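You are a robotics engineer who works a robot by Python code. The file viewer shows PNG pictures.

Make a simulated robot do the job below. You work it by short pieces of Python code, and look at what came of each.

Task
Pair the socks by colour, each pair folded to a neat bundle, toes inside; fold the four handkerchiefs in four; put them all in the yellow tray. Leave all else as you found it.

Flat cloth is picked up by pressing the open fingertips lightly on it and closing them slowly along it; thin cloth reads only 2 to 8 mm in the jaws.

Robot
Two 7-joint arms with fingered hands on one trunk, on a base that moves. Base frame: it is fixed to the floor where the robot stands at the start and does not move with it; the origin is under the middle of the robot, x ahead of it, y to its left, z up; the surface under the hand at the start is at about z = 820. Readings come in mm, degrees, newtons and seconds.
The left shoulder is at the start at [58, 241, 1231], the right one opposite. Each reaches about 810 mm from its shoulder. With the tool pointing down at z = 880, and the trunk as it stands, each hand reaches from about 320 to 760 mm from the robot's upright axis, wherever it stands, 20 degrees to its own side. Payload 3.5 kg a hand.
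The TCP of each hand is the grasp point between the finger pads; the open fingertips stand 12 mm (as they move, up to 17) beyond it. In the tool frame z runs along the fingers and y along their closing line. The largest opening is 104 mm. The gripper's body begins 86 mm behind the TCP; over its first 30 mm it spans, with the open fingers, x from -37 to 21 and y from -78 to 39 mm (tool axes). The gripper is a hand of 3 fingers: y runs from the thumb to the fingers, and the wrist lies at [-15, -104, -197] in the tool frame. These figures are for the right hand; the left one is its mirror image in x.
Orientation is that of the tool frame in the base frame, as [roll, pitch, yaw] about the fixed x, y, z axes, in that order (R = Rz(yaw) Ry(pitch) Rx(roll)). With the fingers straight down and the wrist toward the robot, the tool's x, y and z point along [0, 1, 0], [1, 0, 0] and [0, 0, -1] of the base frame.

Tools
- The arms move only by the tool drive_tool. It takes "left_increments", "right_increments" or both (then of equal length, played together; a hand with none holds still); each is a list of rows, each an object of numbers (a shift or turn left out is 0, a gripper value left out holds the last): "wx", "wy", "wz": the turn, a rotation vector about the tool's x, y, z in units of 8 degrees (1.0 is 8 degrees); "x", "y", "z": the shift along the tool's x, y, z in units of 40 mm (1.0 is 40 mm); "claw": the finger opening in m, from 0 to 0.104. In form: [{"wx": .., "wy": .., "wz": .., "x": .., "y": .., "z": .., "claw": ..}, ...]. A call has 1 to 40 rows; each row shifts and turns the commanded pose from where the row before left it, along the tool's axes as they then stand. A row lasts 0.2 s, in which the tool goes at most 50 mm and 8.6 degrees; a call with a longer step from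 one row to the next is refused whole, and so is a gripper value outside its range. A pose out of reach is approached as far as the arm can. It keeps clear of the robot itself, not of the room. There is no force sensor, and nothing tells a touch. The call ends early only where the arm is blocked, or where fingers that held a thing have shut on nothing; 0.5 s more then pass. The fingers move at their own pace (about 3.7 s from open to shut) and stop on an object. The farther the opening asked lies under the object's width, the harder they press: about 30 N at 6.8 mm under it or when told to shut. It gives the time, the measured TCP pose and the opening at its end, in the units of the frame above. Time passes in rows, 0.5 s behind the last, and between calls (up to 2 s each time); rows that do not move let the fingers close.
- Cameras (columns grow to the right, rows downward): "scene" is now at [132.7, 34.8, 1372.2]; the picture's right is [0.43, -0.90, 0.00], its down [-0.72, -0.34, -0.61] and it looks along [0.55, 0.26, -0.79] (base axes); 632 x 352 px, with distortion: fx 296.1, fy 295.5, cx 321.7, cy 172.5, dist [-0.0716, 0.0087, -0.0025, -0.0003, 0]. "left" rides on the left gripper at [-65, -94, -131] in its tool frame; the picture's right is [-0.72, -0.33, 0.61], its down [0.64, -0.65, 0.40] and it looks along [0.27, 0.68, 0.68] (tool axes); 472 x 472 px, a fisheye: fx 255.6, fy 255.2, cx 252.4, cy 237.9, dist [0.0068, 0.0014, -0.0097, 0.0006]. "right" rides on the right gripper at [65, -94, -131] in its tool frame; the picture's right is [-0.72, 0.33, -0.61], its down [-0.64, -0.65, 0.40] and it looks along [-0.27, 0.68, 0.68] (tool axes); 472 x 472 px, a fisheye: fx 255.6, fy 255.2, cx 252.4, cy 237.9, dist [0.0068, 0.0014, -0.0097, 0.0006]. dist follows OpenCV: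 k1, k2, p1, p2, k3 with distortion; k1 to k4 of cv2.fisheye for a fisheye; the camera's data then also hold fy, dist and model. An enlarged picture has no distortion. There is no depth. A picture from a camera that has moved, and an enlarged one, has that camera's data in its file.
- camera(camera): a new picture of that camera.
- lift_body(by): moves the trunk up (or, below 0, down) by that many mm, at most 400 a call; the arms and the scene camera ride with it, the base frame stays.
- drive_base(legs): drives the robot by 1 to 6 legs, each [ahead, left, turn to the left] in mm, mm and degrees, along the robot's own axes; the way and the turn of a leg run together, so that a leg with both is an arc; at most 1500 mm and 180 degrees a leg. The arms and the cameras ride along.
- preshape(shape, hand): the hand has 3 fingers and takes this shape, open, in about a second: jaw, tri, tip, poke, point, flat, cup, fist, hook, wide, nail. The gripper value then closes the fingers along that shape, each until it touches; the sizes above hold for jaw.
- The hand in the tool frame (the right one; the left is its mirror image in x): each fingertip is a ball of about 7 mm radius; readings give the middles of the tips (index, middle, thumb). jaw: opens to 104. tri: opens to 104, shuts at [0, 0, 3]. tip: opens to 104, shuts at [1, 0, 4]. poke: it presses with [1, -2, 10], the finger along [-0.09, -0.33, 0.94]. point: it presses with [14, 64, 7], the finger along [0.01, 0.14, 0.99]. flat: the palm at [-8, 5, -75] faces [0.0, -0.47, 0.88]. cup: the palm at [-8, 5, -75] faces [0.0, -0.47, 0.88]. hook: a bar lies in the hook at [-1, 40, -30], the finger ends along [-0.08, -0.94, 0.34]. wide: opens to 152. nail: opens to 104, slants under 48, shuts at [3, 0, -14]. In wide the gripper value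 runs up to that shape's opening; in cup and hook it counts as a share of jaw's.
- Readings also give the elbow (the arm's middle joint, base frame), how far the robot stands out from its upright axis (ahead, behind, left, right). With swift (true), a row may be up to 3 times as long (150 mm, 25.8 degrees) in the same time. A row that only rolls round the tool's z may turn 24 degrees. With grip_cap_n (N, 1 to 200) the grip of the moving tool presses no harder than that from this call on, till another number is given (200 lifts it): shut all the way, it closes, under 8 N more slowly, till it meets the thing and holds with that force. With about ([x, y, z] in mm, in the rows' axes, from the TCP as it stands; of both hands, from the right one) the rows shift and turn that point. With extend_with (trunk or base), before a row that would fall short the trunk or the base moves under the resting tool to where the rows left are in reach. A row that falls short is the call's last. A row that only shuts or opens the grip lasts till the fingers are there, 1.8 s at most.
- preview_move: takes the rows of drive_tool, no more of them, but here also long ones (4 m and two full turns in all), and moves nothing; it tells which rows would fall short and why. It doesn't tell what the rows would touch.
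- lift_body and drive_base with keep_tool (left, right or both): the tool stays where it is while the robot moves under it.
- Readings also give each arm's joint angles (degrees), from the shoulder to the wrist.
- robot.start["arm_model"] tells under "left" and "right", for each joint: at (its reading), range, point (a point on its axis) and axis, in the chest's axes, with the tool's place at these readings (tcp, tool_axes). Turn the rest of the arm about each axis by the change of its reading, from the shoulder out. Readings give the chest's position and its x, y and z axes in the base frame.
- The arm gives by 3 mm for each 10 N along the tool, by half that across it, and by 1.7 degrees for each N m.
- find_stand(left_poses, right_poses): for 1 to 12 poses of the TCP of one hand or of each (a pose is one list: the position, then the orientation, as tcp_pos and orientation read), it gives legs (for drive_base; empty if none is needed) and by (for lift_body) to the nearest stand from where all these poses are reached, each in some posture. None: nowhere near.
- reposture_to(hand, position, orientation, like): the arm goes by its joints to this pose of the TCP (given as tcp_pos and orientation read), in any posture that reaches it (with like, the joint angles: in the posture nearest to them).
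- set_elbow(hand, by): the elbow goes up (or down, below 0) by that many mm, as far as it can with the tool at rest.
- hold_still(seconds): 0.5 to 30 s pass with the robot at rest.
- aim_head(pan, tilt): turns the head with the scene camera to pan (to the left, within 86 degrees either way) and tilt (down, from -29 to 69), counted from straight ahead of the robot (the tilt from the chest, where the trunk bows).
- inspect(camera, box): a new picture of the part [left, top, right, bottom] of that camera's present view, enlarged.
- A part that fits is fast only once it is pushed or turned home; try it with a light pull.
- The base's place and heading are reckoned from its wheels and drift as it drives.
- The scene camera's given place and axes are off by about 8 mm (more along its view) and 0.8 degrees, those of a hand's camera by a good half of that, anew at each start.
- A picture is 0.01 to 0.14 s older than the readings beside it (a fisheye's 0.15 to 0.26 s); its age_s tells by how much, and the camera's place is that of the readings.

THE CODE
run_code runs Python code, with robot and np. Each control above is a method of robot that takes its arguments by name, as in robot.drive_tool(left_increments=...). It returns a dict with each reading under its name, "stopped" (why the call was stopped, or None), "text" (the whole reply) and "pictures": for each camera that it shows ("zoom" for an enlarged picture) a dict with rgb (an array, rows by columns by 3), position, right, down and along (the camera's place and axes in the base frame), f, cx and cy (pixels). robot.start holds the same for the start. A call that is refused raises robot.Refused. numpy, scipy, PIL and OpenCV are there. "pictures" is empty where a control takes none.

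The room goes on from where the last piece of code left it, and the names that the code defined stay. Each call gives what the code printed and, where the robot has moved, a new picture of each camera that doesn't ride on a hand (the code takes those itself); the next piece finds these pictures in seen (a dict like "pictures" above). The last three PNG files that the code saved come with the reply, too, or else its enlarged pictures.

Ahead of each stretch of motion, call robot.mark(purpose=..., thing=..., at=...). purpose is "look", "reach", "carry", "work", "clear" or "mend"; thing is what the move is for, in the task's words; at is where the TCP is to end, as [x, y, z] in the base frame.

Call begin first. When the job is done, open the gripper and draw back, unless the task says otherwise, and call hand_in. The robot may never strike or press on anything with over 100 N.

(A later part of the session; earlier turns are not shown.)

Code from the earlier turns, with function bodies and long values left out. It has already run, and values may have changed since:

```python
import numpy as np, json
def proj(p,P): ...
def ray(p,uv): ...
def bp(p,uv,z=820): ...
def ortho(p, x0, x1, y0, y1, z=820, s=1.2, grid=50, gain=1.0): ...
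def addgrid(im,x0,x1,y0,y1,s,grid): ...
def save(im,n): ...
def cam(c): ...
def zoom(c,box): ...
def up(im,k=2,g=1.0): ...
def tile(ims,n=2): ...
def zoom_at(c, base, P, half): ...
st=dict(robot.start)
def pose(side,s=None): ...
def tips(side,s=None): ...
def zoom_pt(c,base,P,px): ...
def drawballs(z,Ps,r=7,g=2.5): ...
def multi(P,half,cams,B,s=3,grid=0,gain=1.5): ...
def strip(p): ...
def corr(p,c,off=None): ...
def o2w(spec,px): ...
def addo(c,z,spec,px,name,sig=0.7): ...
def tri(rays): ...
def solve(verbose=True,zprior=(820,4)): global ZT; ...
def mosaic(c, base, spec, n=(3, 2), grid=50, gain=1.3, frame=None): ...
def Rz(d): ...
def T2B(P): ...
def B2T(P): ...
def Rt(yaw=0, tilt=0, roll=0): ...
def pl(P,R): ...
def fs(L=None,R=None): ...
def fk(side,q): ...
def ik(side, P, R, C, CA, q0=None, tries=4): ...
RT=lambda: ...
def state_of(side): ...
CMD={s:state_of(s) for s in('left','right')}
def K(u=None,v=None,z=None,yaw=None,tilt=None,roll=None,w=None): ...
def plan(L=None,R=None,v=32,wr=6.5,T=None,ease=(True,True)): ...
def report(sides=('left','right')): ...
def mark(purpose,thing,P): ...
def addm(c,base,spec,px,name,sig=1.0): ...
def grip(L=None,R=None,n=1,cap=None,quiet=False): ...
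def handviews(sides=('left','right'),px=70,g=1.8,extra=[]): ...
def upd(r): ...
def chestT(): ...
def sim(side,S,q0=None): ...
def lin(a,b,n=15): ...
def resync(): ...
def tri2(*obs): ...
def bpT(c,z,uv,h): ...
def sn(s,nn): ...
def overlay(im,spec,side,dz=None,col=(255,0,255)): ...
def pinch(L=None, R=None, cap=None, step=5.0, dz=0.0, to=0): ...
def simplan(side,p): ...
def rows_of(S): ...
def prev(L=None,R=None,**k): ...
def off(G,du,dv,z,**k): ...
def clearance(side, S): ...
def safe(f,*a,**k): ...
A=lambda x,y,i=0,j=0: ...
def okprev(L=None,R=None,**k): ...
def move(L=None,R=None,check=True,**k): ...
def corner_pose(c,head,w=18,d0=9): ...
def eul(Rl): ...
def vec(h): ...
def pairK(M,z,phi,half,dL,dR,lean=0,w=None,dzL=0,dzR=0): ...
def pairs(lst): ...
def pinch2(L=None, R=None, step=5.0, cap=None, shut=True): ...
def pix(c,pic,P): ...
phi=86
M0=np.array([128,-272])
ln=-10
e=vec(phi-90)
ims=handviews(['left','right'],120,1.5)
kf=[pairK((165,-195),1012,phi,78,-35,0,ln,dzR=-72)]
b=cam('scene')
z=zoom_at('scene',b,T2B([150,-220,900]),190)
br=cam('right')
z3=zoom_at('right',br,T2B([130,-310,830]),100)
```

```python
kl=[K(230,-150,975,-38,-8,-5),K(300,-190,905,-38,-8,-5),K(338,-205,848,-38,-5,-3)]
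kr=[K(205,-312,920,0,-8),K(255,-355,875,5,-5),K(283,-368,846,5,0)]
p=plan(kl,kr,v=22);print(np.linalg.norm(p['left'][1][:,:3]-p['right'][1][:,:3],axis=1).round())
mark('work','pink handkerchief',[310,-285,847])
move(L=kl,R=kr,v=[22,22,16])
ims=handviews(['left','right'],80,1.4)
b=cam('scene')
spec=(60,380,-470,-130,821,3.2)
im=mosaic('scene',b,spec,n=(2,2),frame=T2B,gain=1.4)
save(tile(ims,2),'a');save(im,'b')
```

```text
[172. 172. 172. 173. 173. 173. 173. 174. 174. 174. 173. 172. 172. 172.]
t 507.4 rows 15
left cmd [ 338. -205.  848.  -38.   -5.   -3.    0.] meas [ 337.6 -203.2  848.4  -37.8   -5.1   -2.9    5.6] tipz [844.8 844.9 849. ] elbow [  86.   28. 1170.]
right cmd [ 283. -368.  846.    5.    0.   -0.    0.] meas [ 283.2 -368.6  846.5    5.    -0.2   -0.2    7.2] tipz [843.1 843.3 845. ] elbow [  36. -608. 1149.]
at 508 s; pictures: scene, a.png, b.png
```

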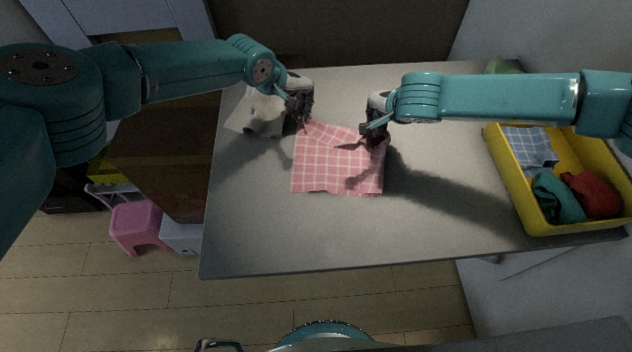

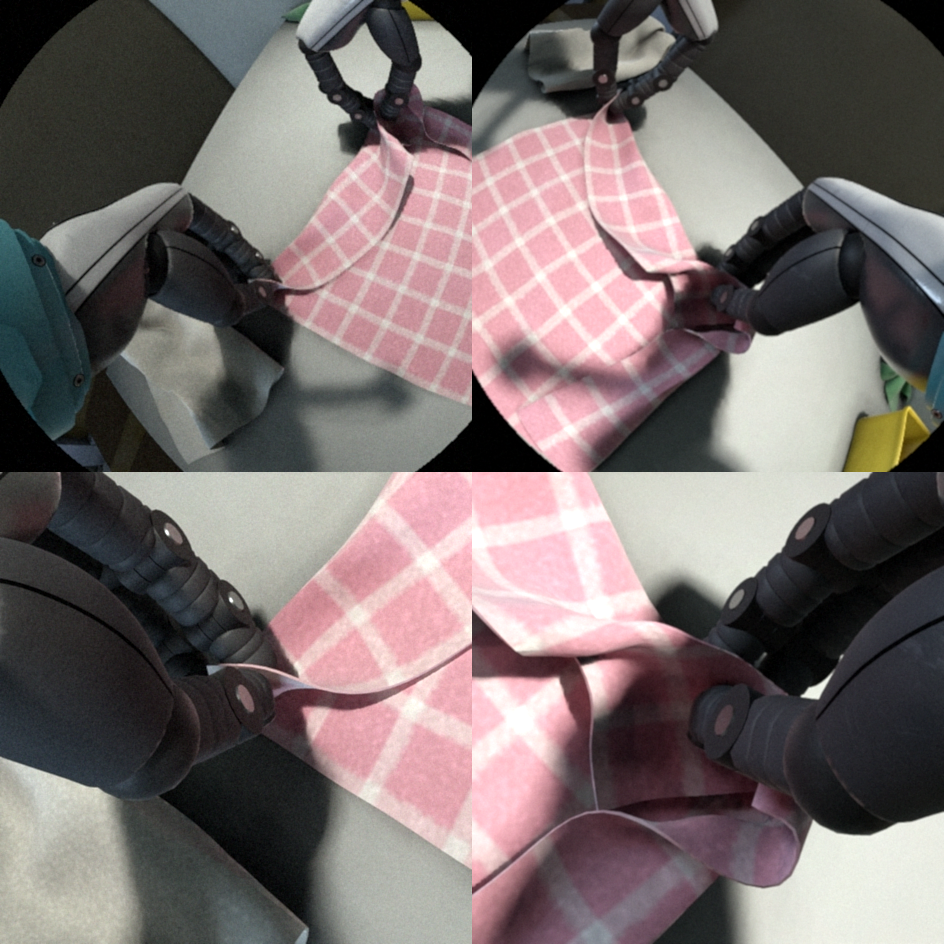

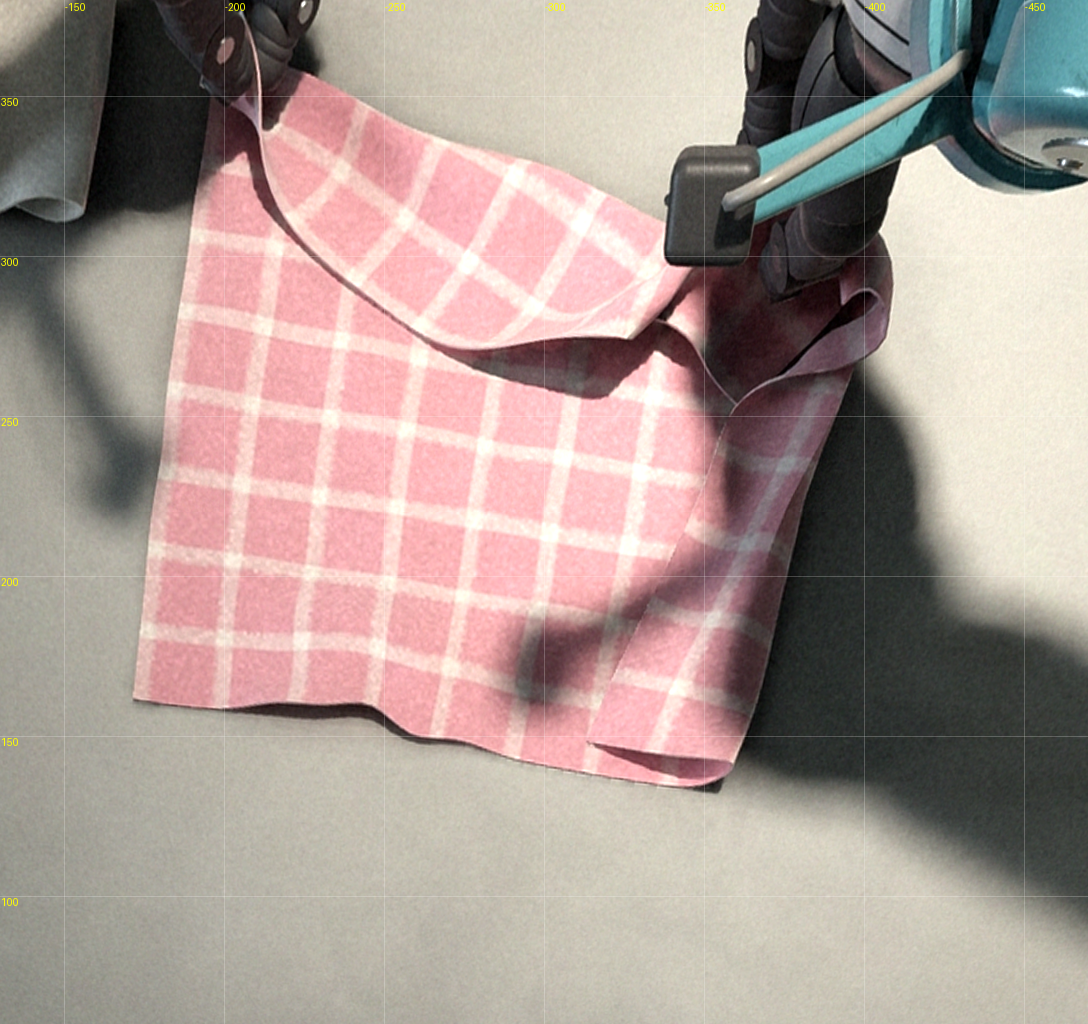

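```python
mark('clear','pink handkerchief',[262,-355,885])
grip(R=26,quiet=True)
move(R=[K(283,-368,872,8,0,0,26),K(235,-345,888,35,0,0,10)],v=[11,16])
ims=handviews(['left','right'],90,1.4)
b=cam('scene');bl=cam('left')
z1=zoom_at('scene',b,T2B([245,-340,830]),110)
z5=zoom_at('left',bl,T2B([245,-340,830]),100)
save(tile(ims,2),'a');save(up(z1['rgb'],2,1.3),'b');save(up(z5['rgb'],2,1.3),'c')
```

```text
t 510.7 rows 8
right cmd [ 235. -345.  888.   35.    0.    0.   10.] meas [ 234.4 -345.2  888.9   35.1   -0.    -0.2    9.6] tipz [884.8 884.6 885. ] elbow [  23. -640. 1188.]
at 511 s; pictures: scene, a.png, b.png, c.png
```

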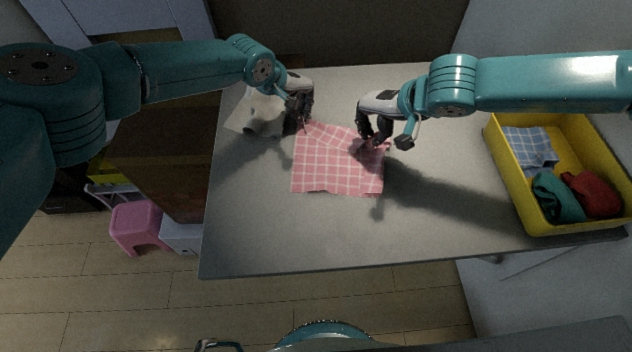

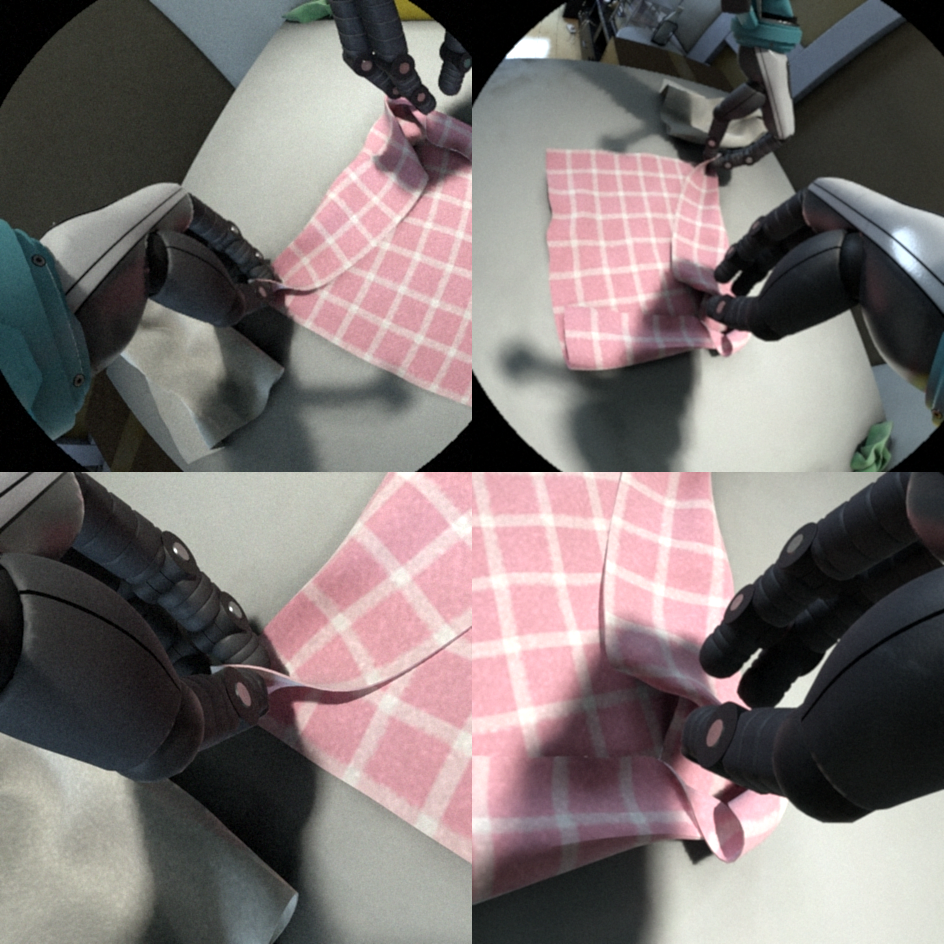

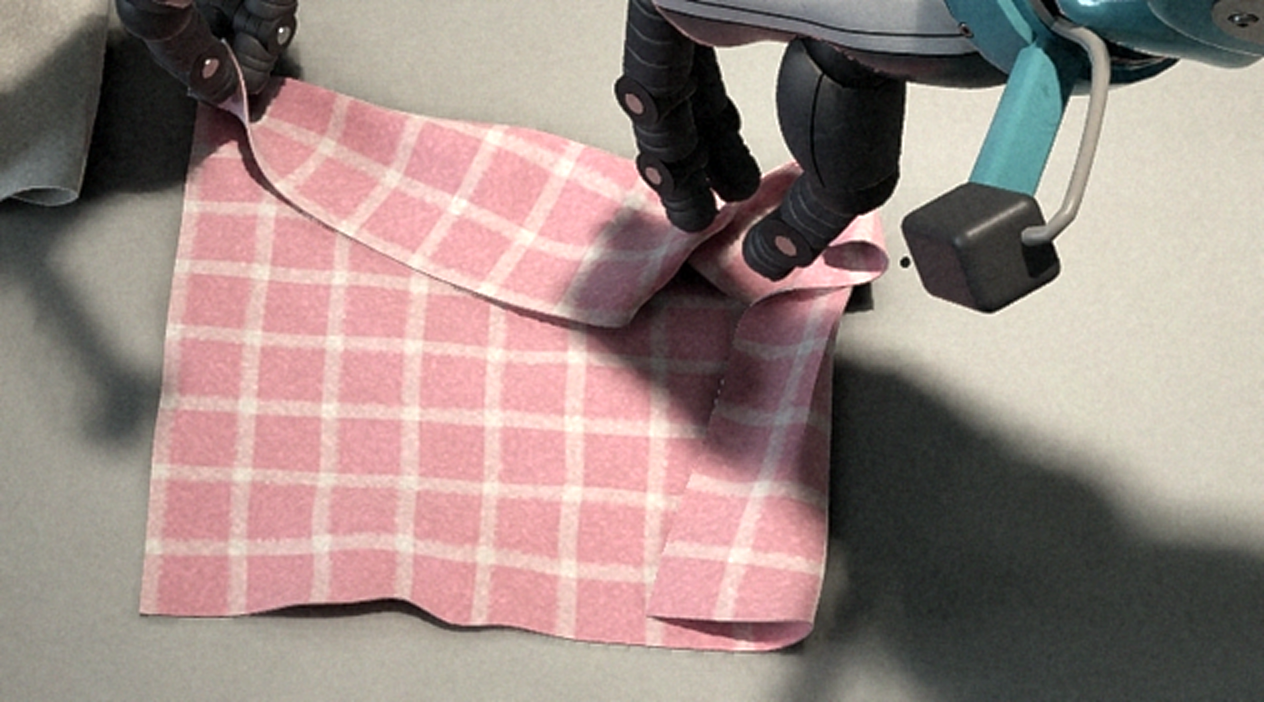

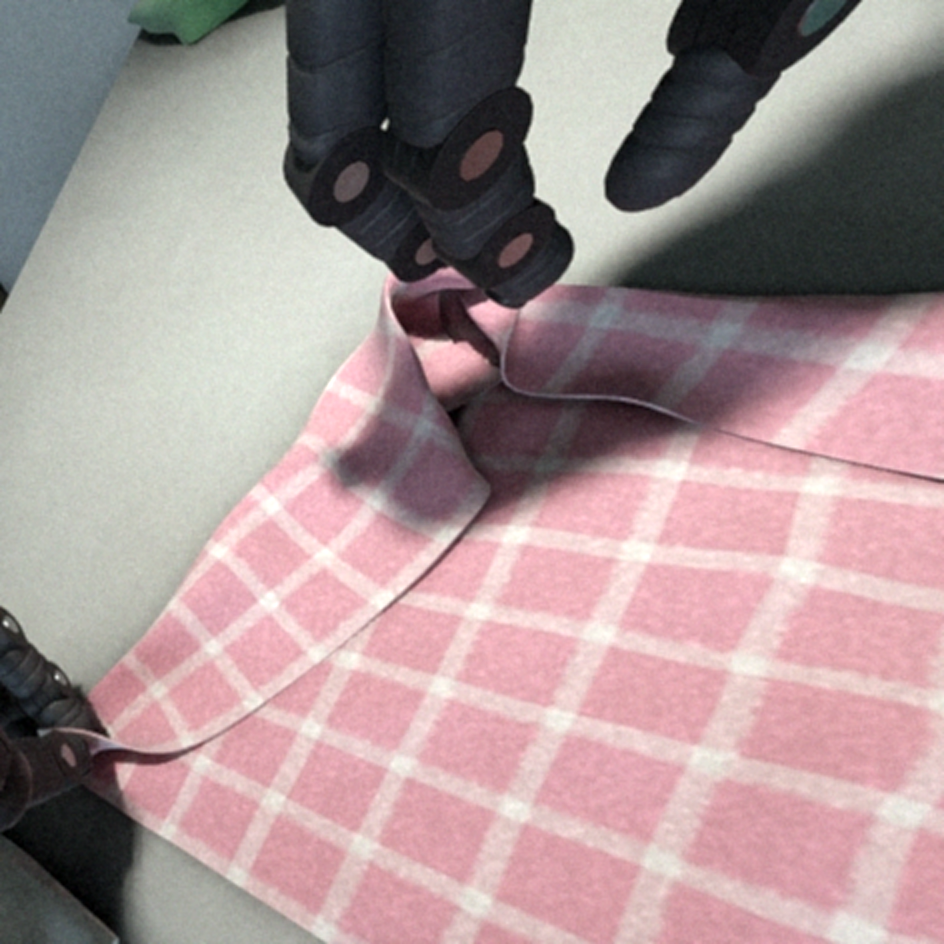

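```python
br=cam('right')
z3=zoom_at('right',br,T2B([268,-345,835]),45)
z5=zoom_at('left',bl,T2B([272,-350,838]),50)
z1=zoom_at('scene',b,T2B([275,-355,838]),50)
save(up(z3['rgb'],2,1.5),'a');save(up(z1['rgb'],2,1.3),'b');save(up(z5['rgb'],2,1.3),'c')
```

```text
at 511 s; pictures: a.png, b.png, c.png
```

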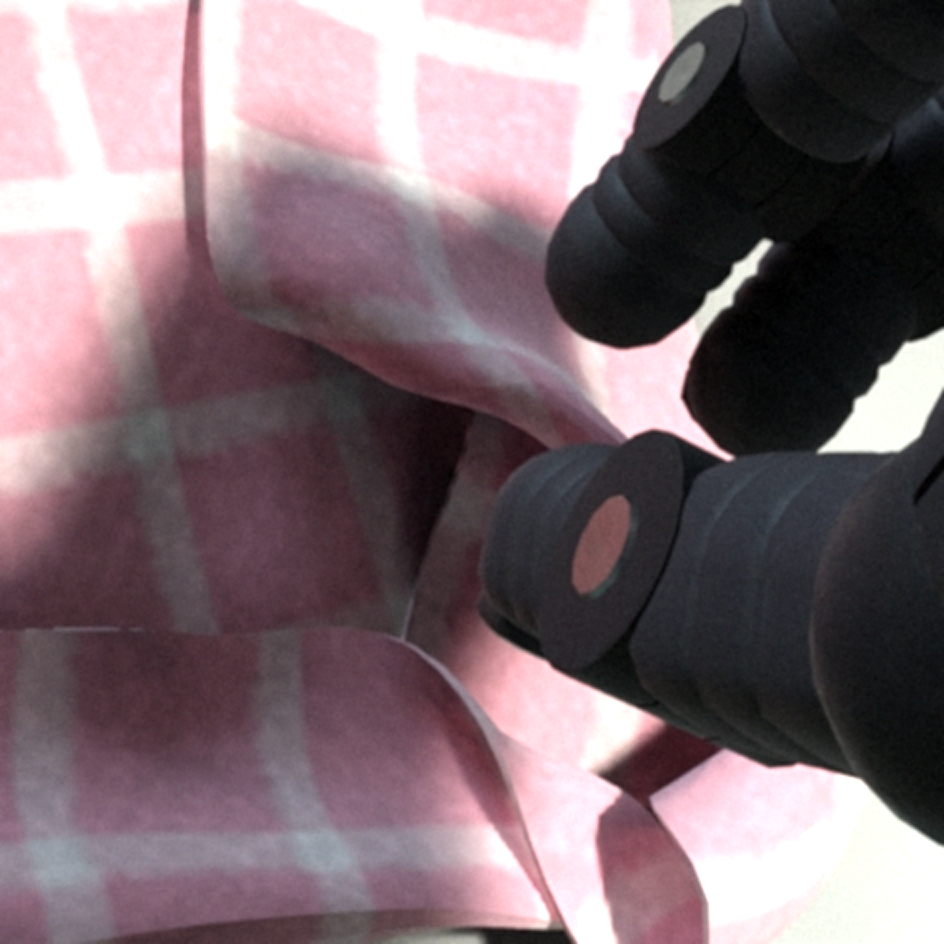

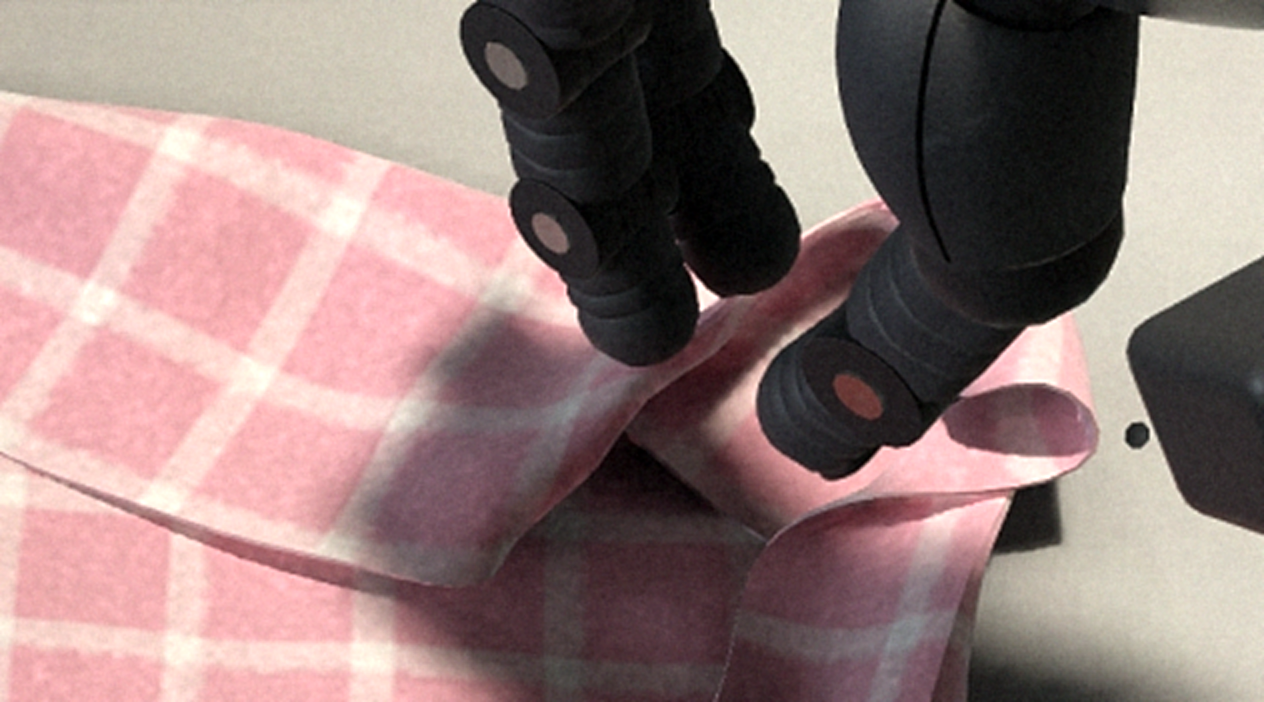

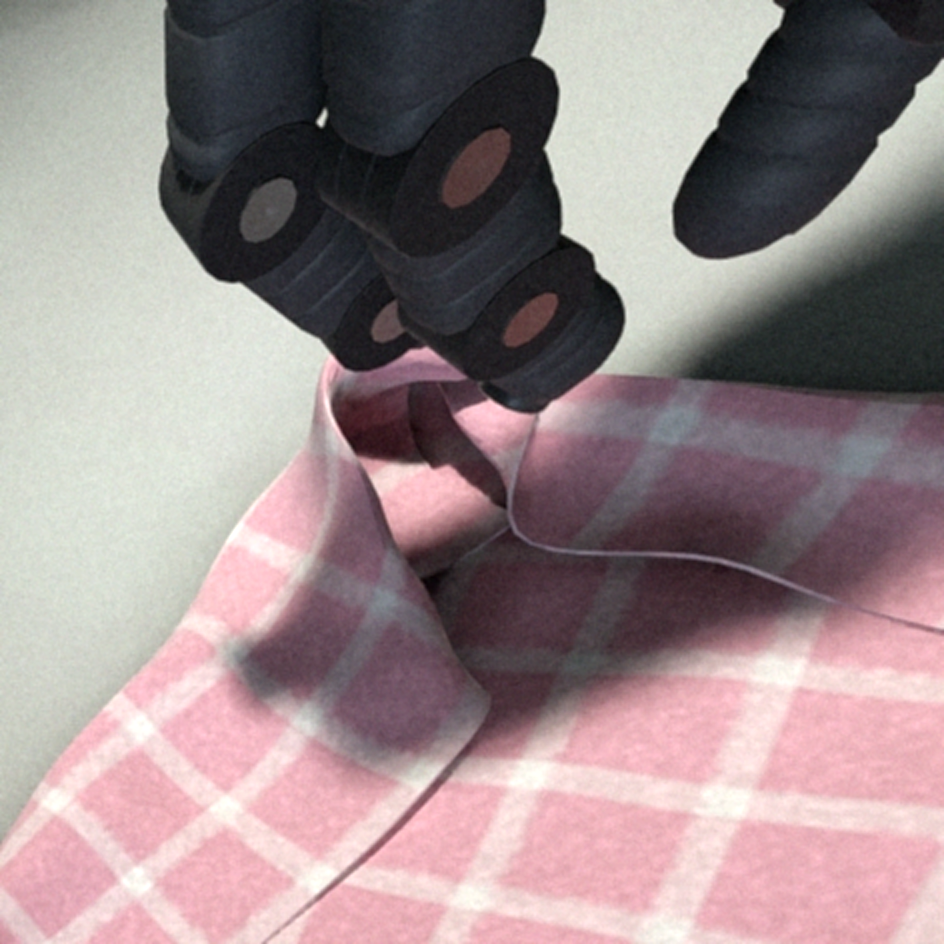

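```python
def sweepK(P,yaw,w,pin,zp=826.2,zm=828.6,dz=0):
    # keyframe with the pinning tip ('t' thumb / 'f' fingers) at P,zp and the other tip at height zm (commanded)
    f=np.array([w/2+7,4.2]);t=np.array([-(w/2+8.5),2.8])
    zf,zt=(zm,zp) if pin=='t' else (zp,zm)
    from scipy.optimize import brentq
    V=lambda p,a:p[0]*np.sin(a)-p[1]*np.cos(a);H=lambda p,a:p[0]*np.cos(a)+p[1]*np.sin(a)
    a=brentq(lambda a:V(f,a)-V(t,a)-(zf-zt),-.9,.9)
    p=t if pin=='t' else f
    Q=np.array(P[:2])-vec(yaw)*H(p,a)
    return K(Q[0],Q[1],zp-V(p,a)+dz,yaw,np.degrees(a),0,w)
def sweep(side,P,yaw,w0,w1,pin,step=5.,zp=826.2,zm=828.6,zm1=None):
    n=int(np.ceil(abs(w1-w0)/step));ws=np.linspace(w0,w1,n+1)[1:];zs=np.linspace(zm,zm if zm1 is None else zm1,n+1)[1:]
    S=[CMD[side][:6].copy()]+[np.array(sweepK(P,yaw,w,pin,zp,z)[:6]) for w,z in zip(ws,zs)]
    rows=rows_of(np.array(S))
    for r_,w in zip(rows,ws): r_['claw']=float(w/1000)
    r=upd(robot.drive_tool(**{side+'_increments':rows}))
    CMD[side][:6]=S[-1];CMD[side][6]=w1
    print('t',st['t']);report([side])
    if r.get('stopped'): print(r['text'])
    return r
P=(232,-322);yaw=-32
k0=sweepK(P,yaw,6,'t');print(np.round(k0,1),np.round(sweepK(P,yaw,100,'t'),1))
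mark('work','pink handkerchief corner',[*sweepK(P,yaw,100,'t')[:3]])
move(R=[sweepK(P,yaw+8,6,'t',dz=32),sweepK(P,yaw,6,'t',dz=12),k0],v=[16,10,6],wr=8)
ims=handviews(['right'],80,1.4)
sweep('right',P,yaw,6,100,'t',step=5.5)
ims+=handviews(['right'],110,1.4)
b=cam('scene');bl=cam('left')
z5=zoom_at('left',bl,T2B([255,-350,830]),120)
save(tile(ims,2),'a');save(up(z5['rgb'],2,1.3),'c')
```

```text
[ 241.2 -327.7  831.   -32.    10.1    0.     6. ] [ 281.5 -352.9  830.9  -32.     1.9    0.   100. ]
t 514.1 rows 15
right cmd [ 241.2 -327.7  831.   -32.    10.1    0.     6. ] meas [ 241.3 -327.   834.2  -32.    10.1    0.3    5.6] tipz [831.8 831.7 829.7] elbow [  40. -528. 1080.]
t 518.2
right cmd [ 281.5 -352.9  830.9  -32.     1.9    0.   100. ] meas [ 281.2 -353.3  831.9  -32.1    1.9    0.1   97.6] tipz [828.6 830.1 828.4] elbow [  44. -542. 1096.]
at 518 s; pictures: scene, a.png, c.png
```

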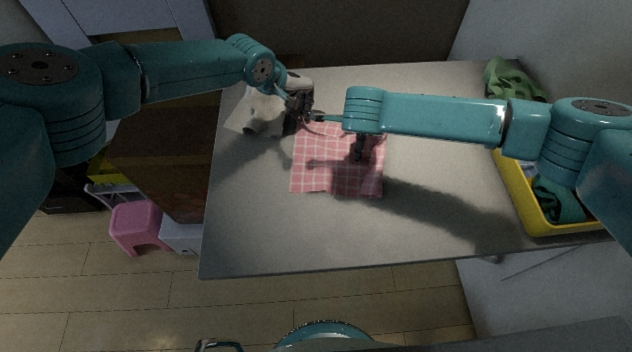

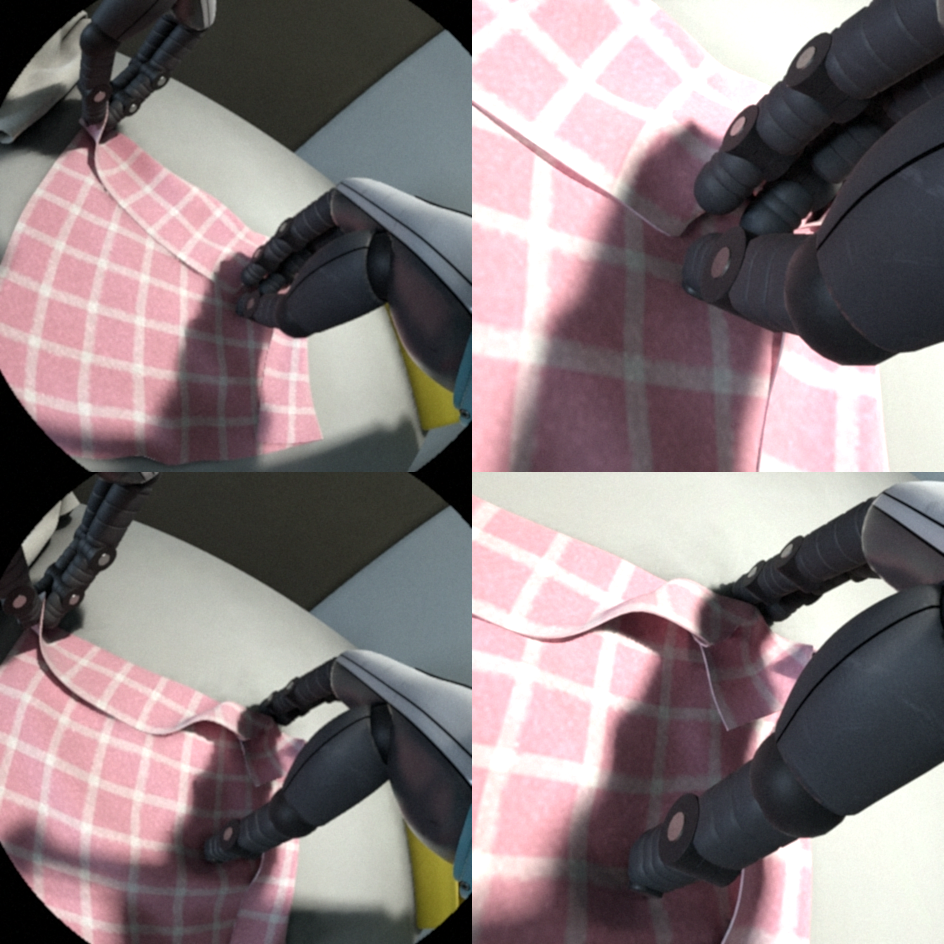

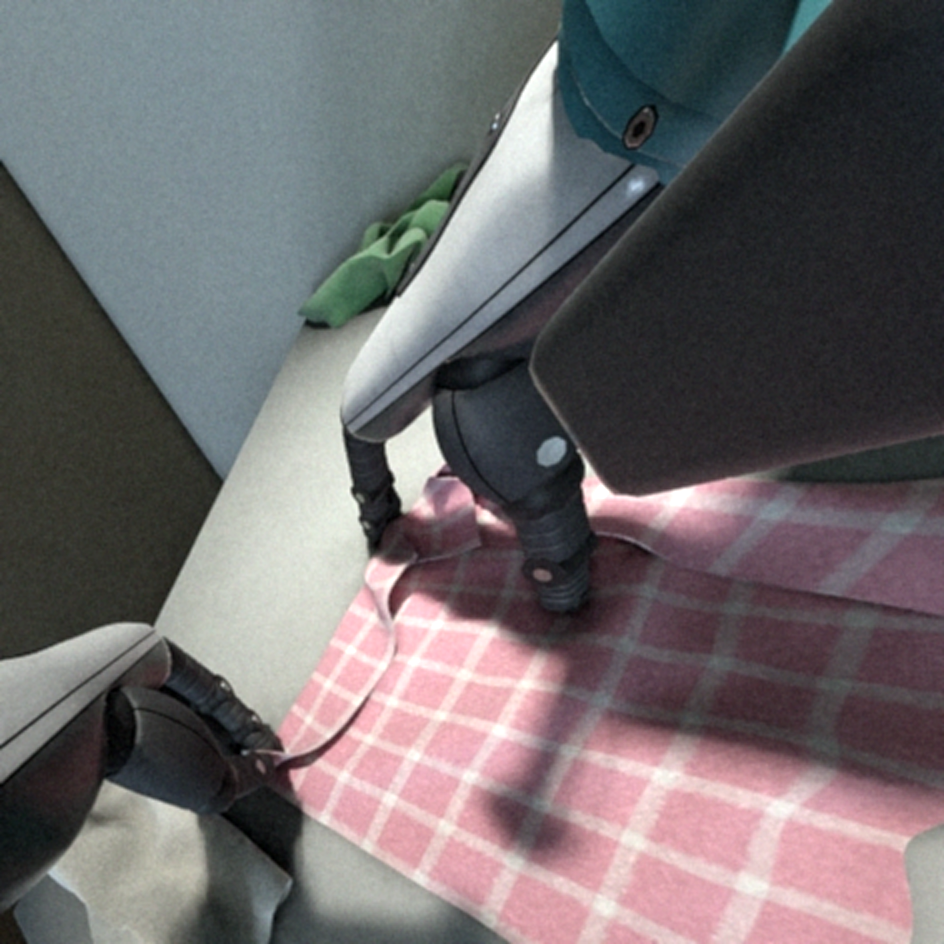

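```python
br=cam('right');bl=cam('left')
z3=zoom_at('right',br,T2B([255,-362,830]),70)
z5=zoom_at('left',bl,T2B([262,-362,830]),60)
sp=(110,360,-450,-250,822,4)
i2=overlay(mosaic('right',br,sp,n=(2,2),frame=T2B,gain=1.3,grid=50),sp,'right')
save(up(z3['rgb'],2,1.4),'a');save(up(z5['rgb'],2,1.4),'b');save(i2,'c')
```

```text
at 518 s; pictures: a.png, b.png, c.png
```

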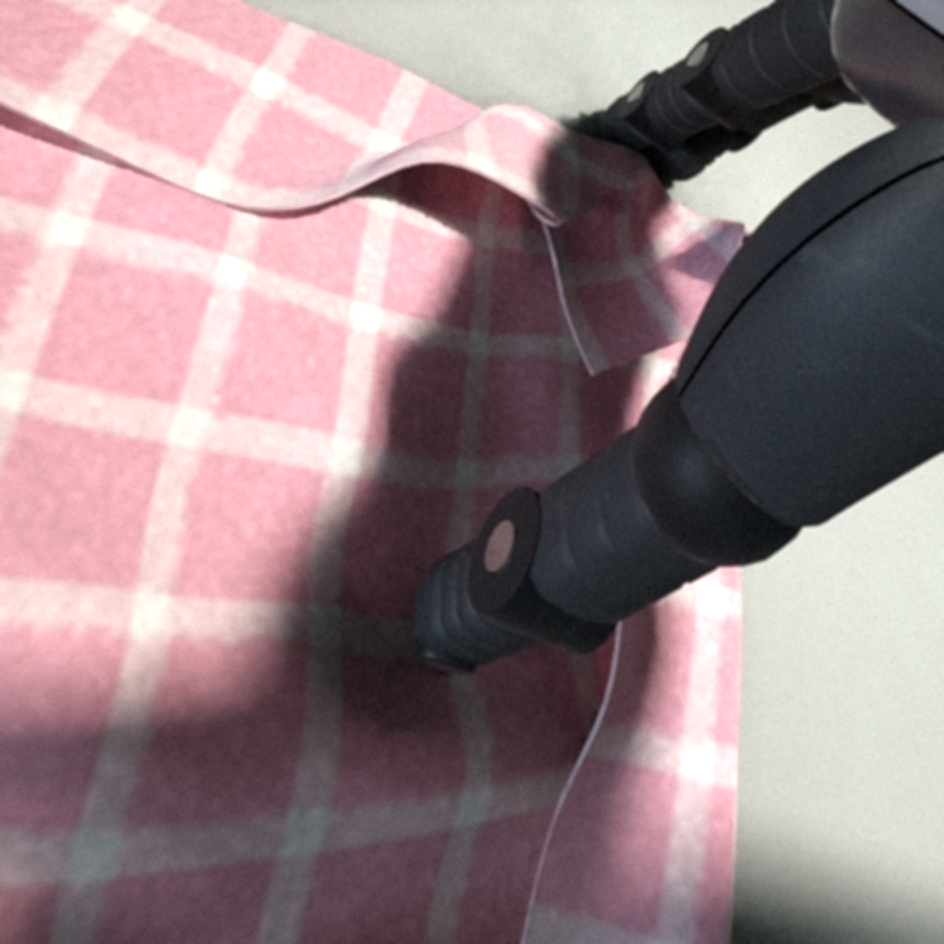

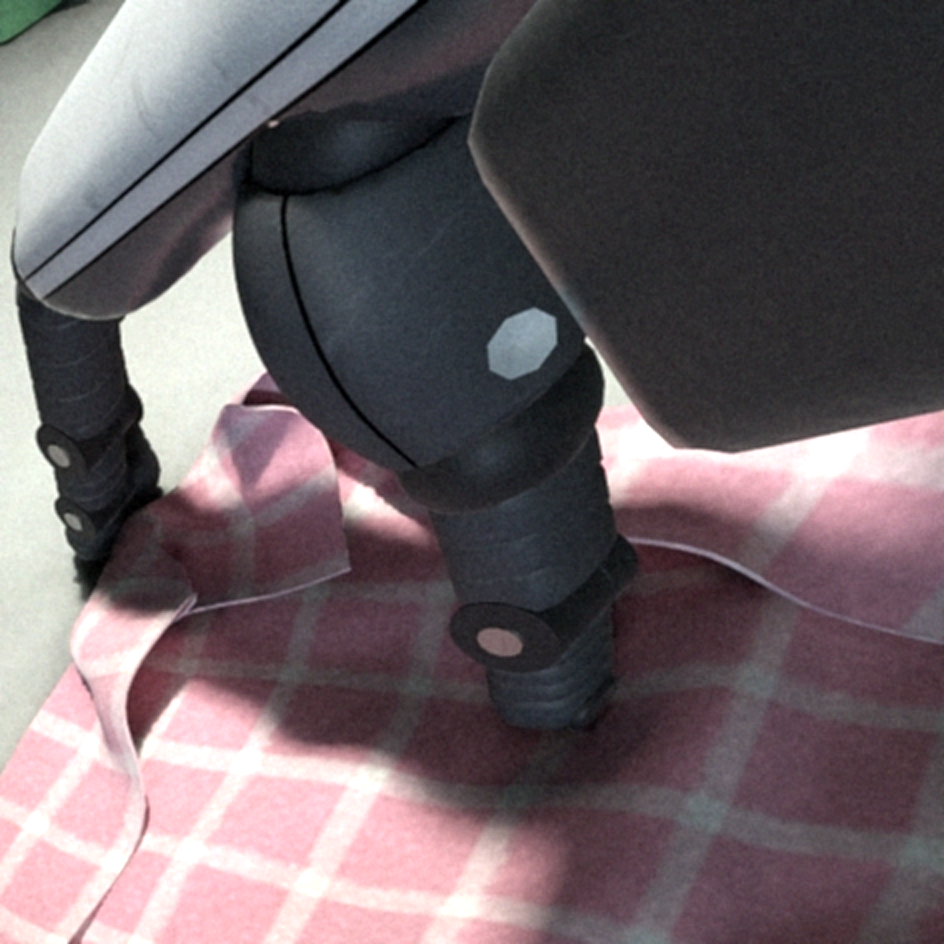

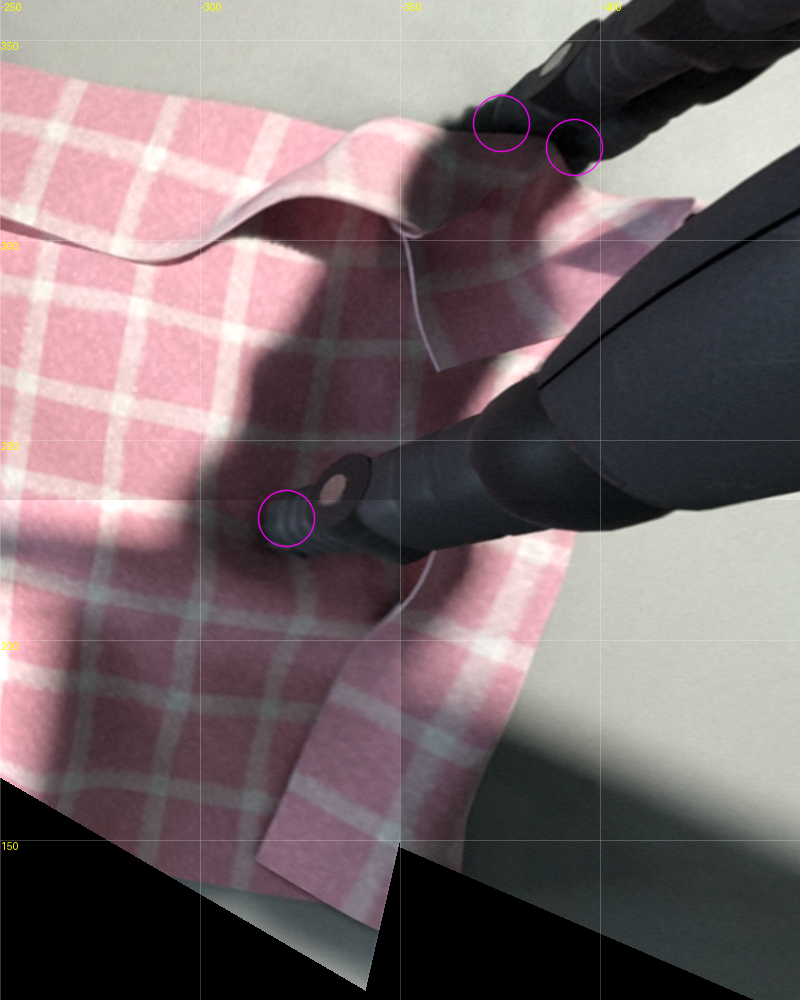

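```python
def curve_tri(ca,pa,uva,cb,pb,poly):
    # point in a, polyline in b -> best 3D
    poly=np.array(poly,float);best=None
    for i in range(len(poly)-1):
        for t in np.linspace(0,1,21):
            P,e=tri2((ca,pa,np.array(uva,float)),(cb,pb,poly[i]*(1-t)+poly[i+1]*t))
            if best is None or e<best[1]: best=(P,e)
    return best
print('tip',tri2(('right',z3,np.array([592,374])/2),('left',z5,np.array([350,571])/2)))
print('kink',tri2(('right',z3,np.array([550,222])/2),('left',z5,np.array([192,608])/2)))
poly=np.array([(630,541),(680,545),(730,562),(790,598),(850,620),(940,640)])/2
for uv in [(618,630),(606,700),(582,760),(545,850)]:
    print(uv,curve_tri('right',z3,np.array(uv)/2,'left',z5,poly))
```

```text
tip (array([ 271.1, -374.5,  804. ]), np.float64(0.5))
kink (array([ 297.1, -346.3,  829. ]), np.float64(0.9))
(618, 630) (array([ 218.1, -376.9,  799.5]), np.float64(0.0))
(606, 700) (array([ 173.9, -504.6,  634.1]), np.float64(0.0))
(582, 760) (array([ 147.8, -515.9,  598.1]), np.float64(0.0))
(545, 850) (array([ 184.5, -360.2,  789.2]), np.float64(0.0))
at 518 s; pictures: none, as the robot has not moved
```

```python
def thumbK(P,yaw,z,zf=862,w=100): return sweepK(P,yaw,w,'t',zp=z,zm=zf)
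mark('work','pink handkerchief side flap',thumbK((188,-420),-20,829.5)[:3])
resync()
move(R=[thumbK((232,-326),-30,831,852),thumbK((231,-352),-25,830.2),thumbK((212,-388),-20,830),thumbK((185,-422),-15,829.5)],v=[7,8,10,10])
br=cam('right');b=cam('scene')
sp=(90,380,-470,-150,822,3.4)
i2=overlay(mosaic('right',br,sp,n=(2,2),frame=T2B,gain=1.3,grid=50),sp,'right')
im=mosaic('scene',b,sp,n=(2,2),frame=T2B,gain=1.3)
save(im,'a');save(i2,'c')
```

```text
t 521.4 rows 14
right cmd [ 238.2 -436.3  849.3  -15.    17.     0.   100. ] meas [ 237.7 -436.3  849.5  -15.    17.     0.    97.6] tipz [859.9 862.6 830.9] elbow [  -8. -649. 1122.]
at 521 s; pictures: scene, a.png, c.png
```

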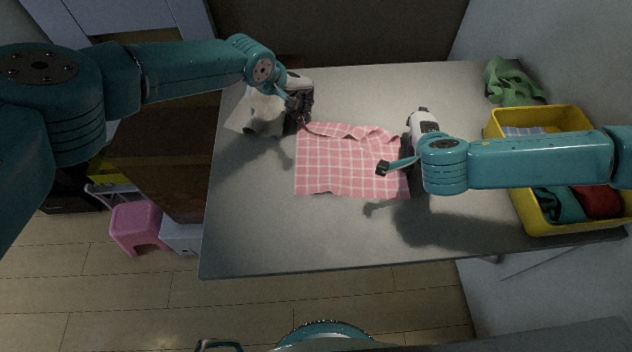

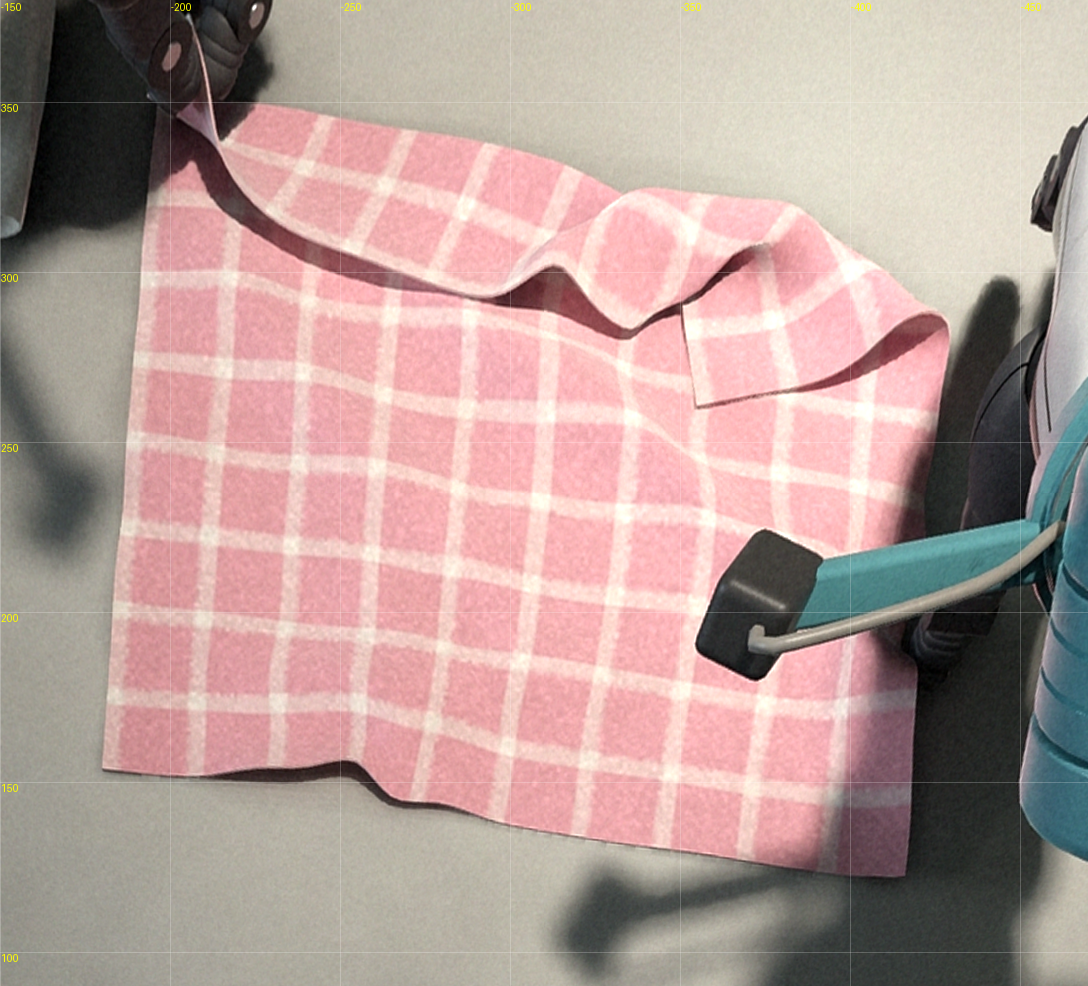

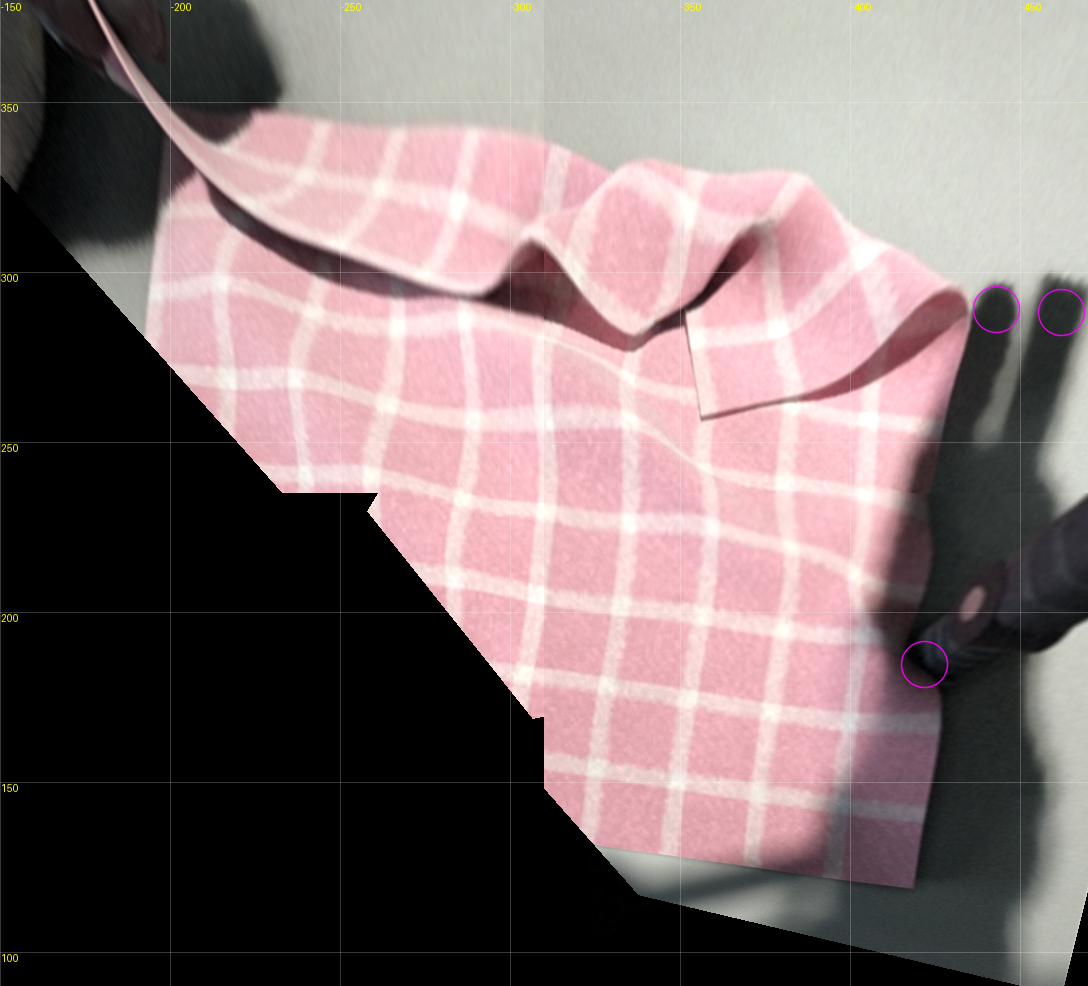

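```python
bl=cam('left')
z5=zoom_at('left',bl,T2B([285,-380,828]),55)
z1=zoom_at('scene',b,T2B([285,-380,828]),55)
z3=zoom_at('right',br,T2B([285,-380,828]),55)
save(up(z1['rgb'],2,1.2),'a');save(up(z5['rgb'],2,1.2),'b');save(up(z3['rgb'],2,1.2),'c')
```

```text
at 521 s; pictures: a.png, b.png, c.png
```

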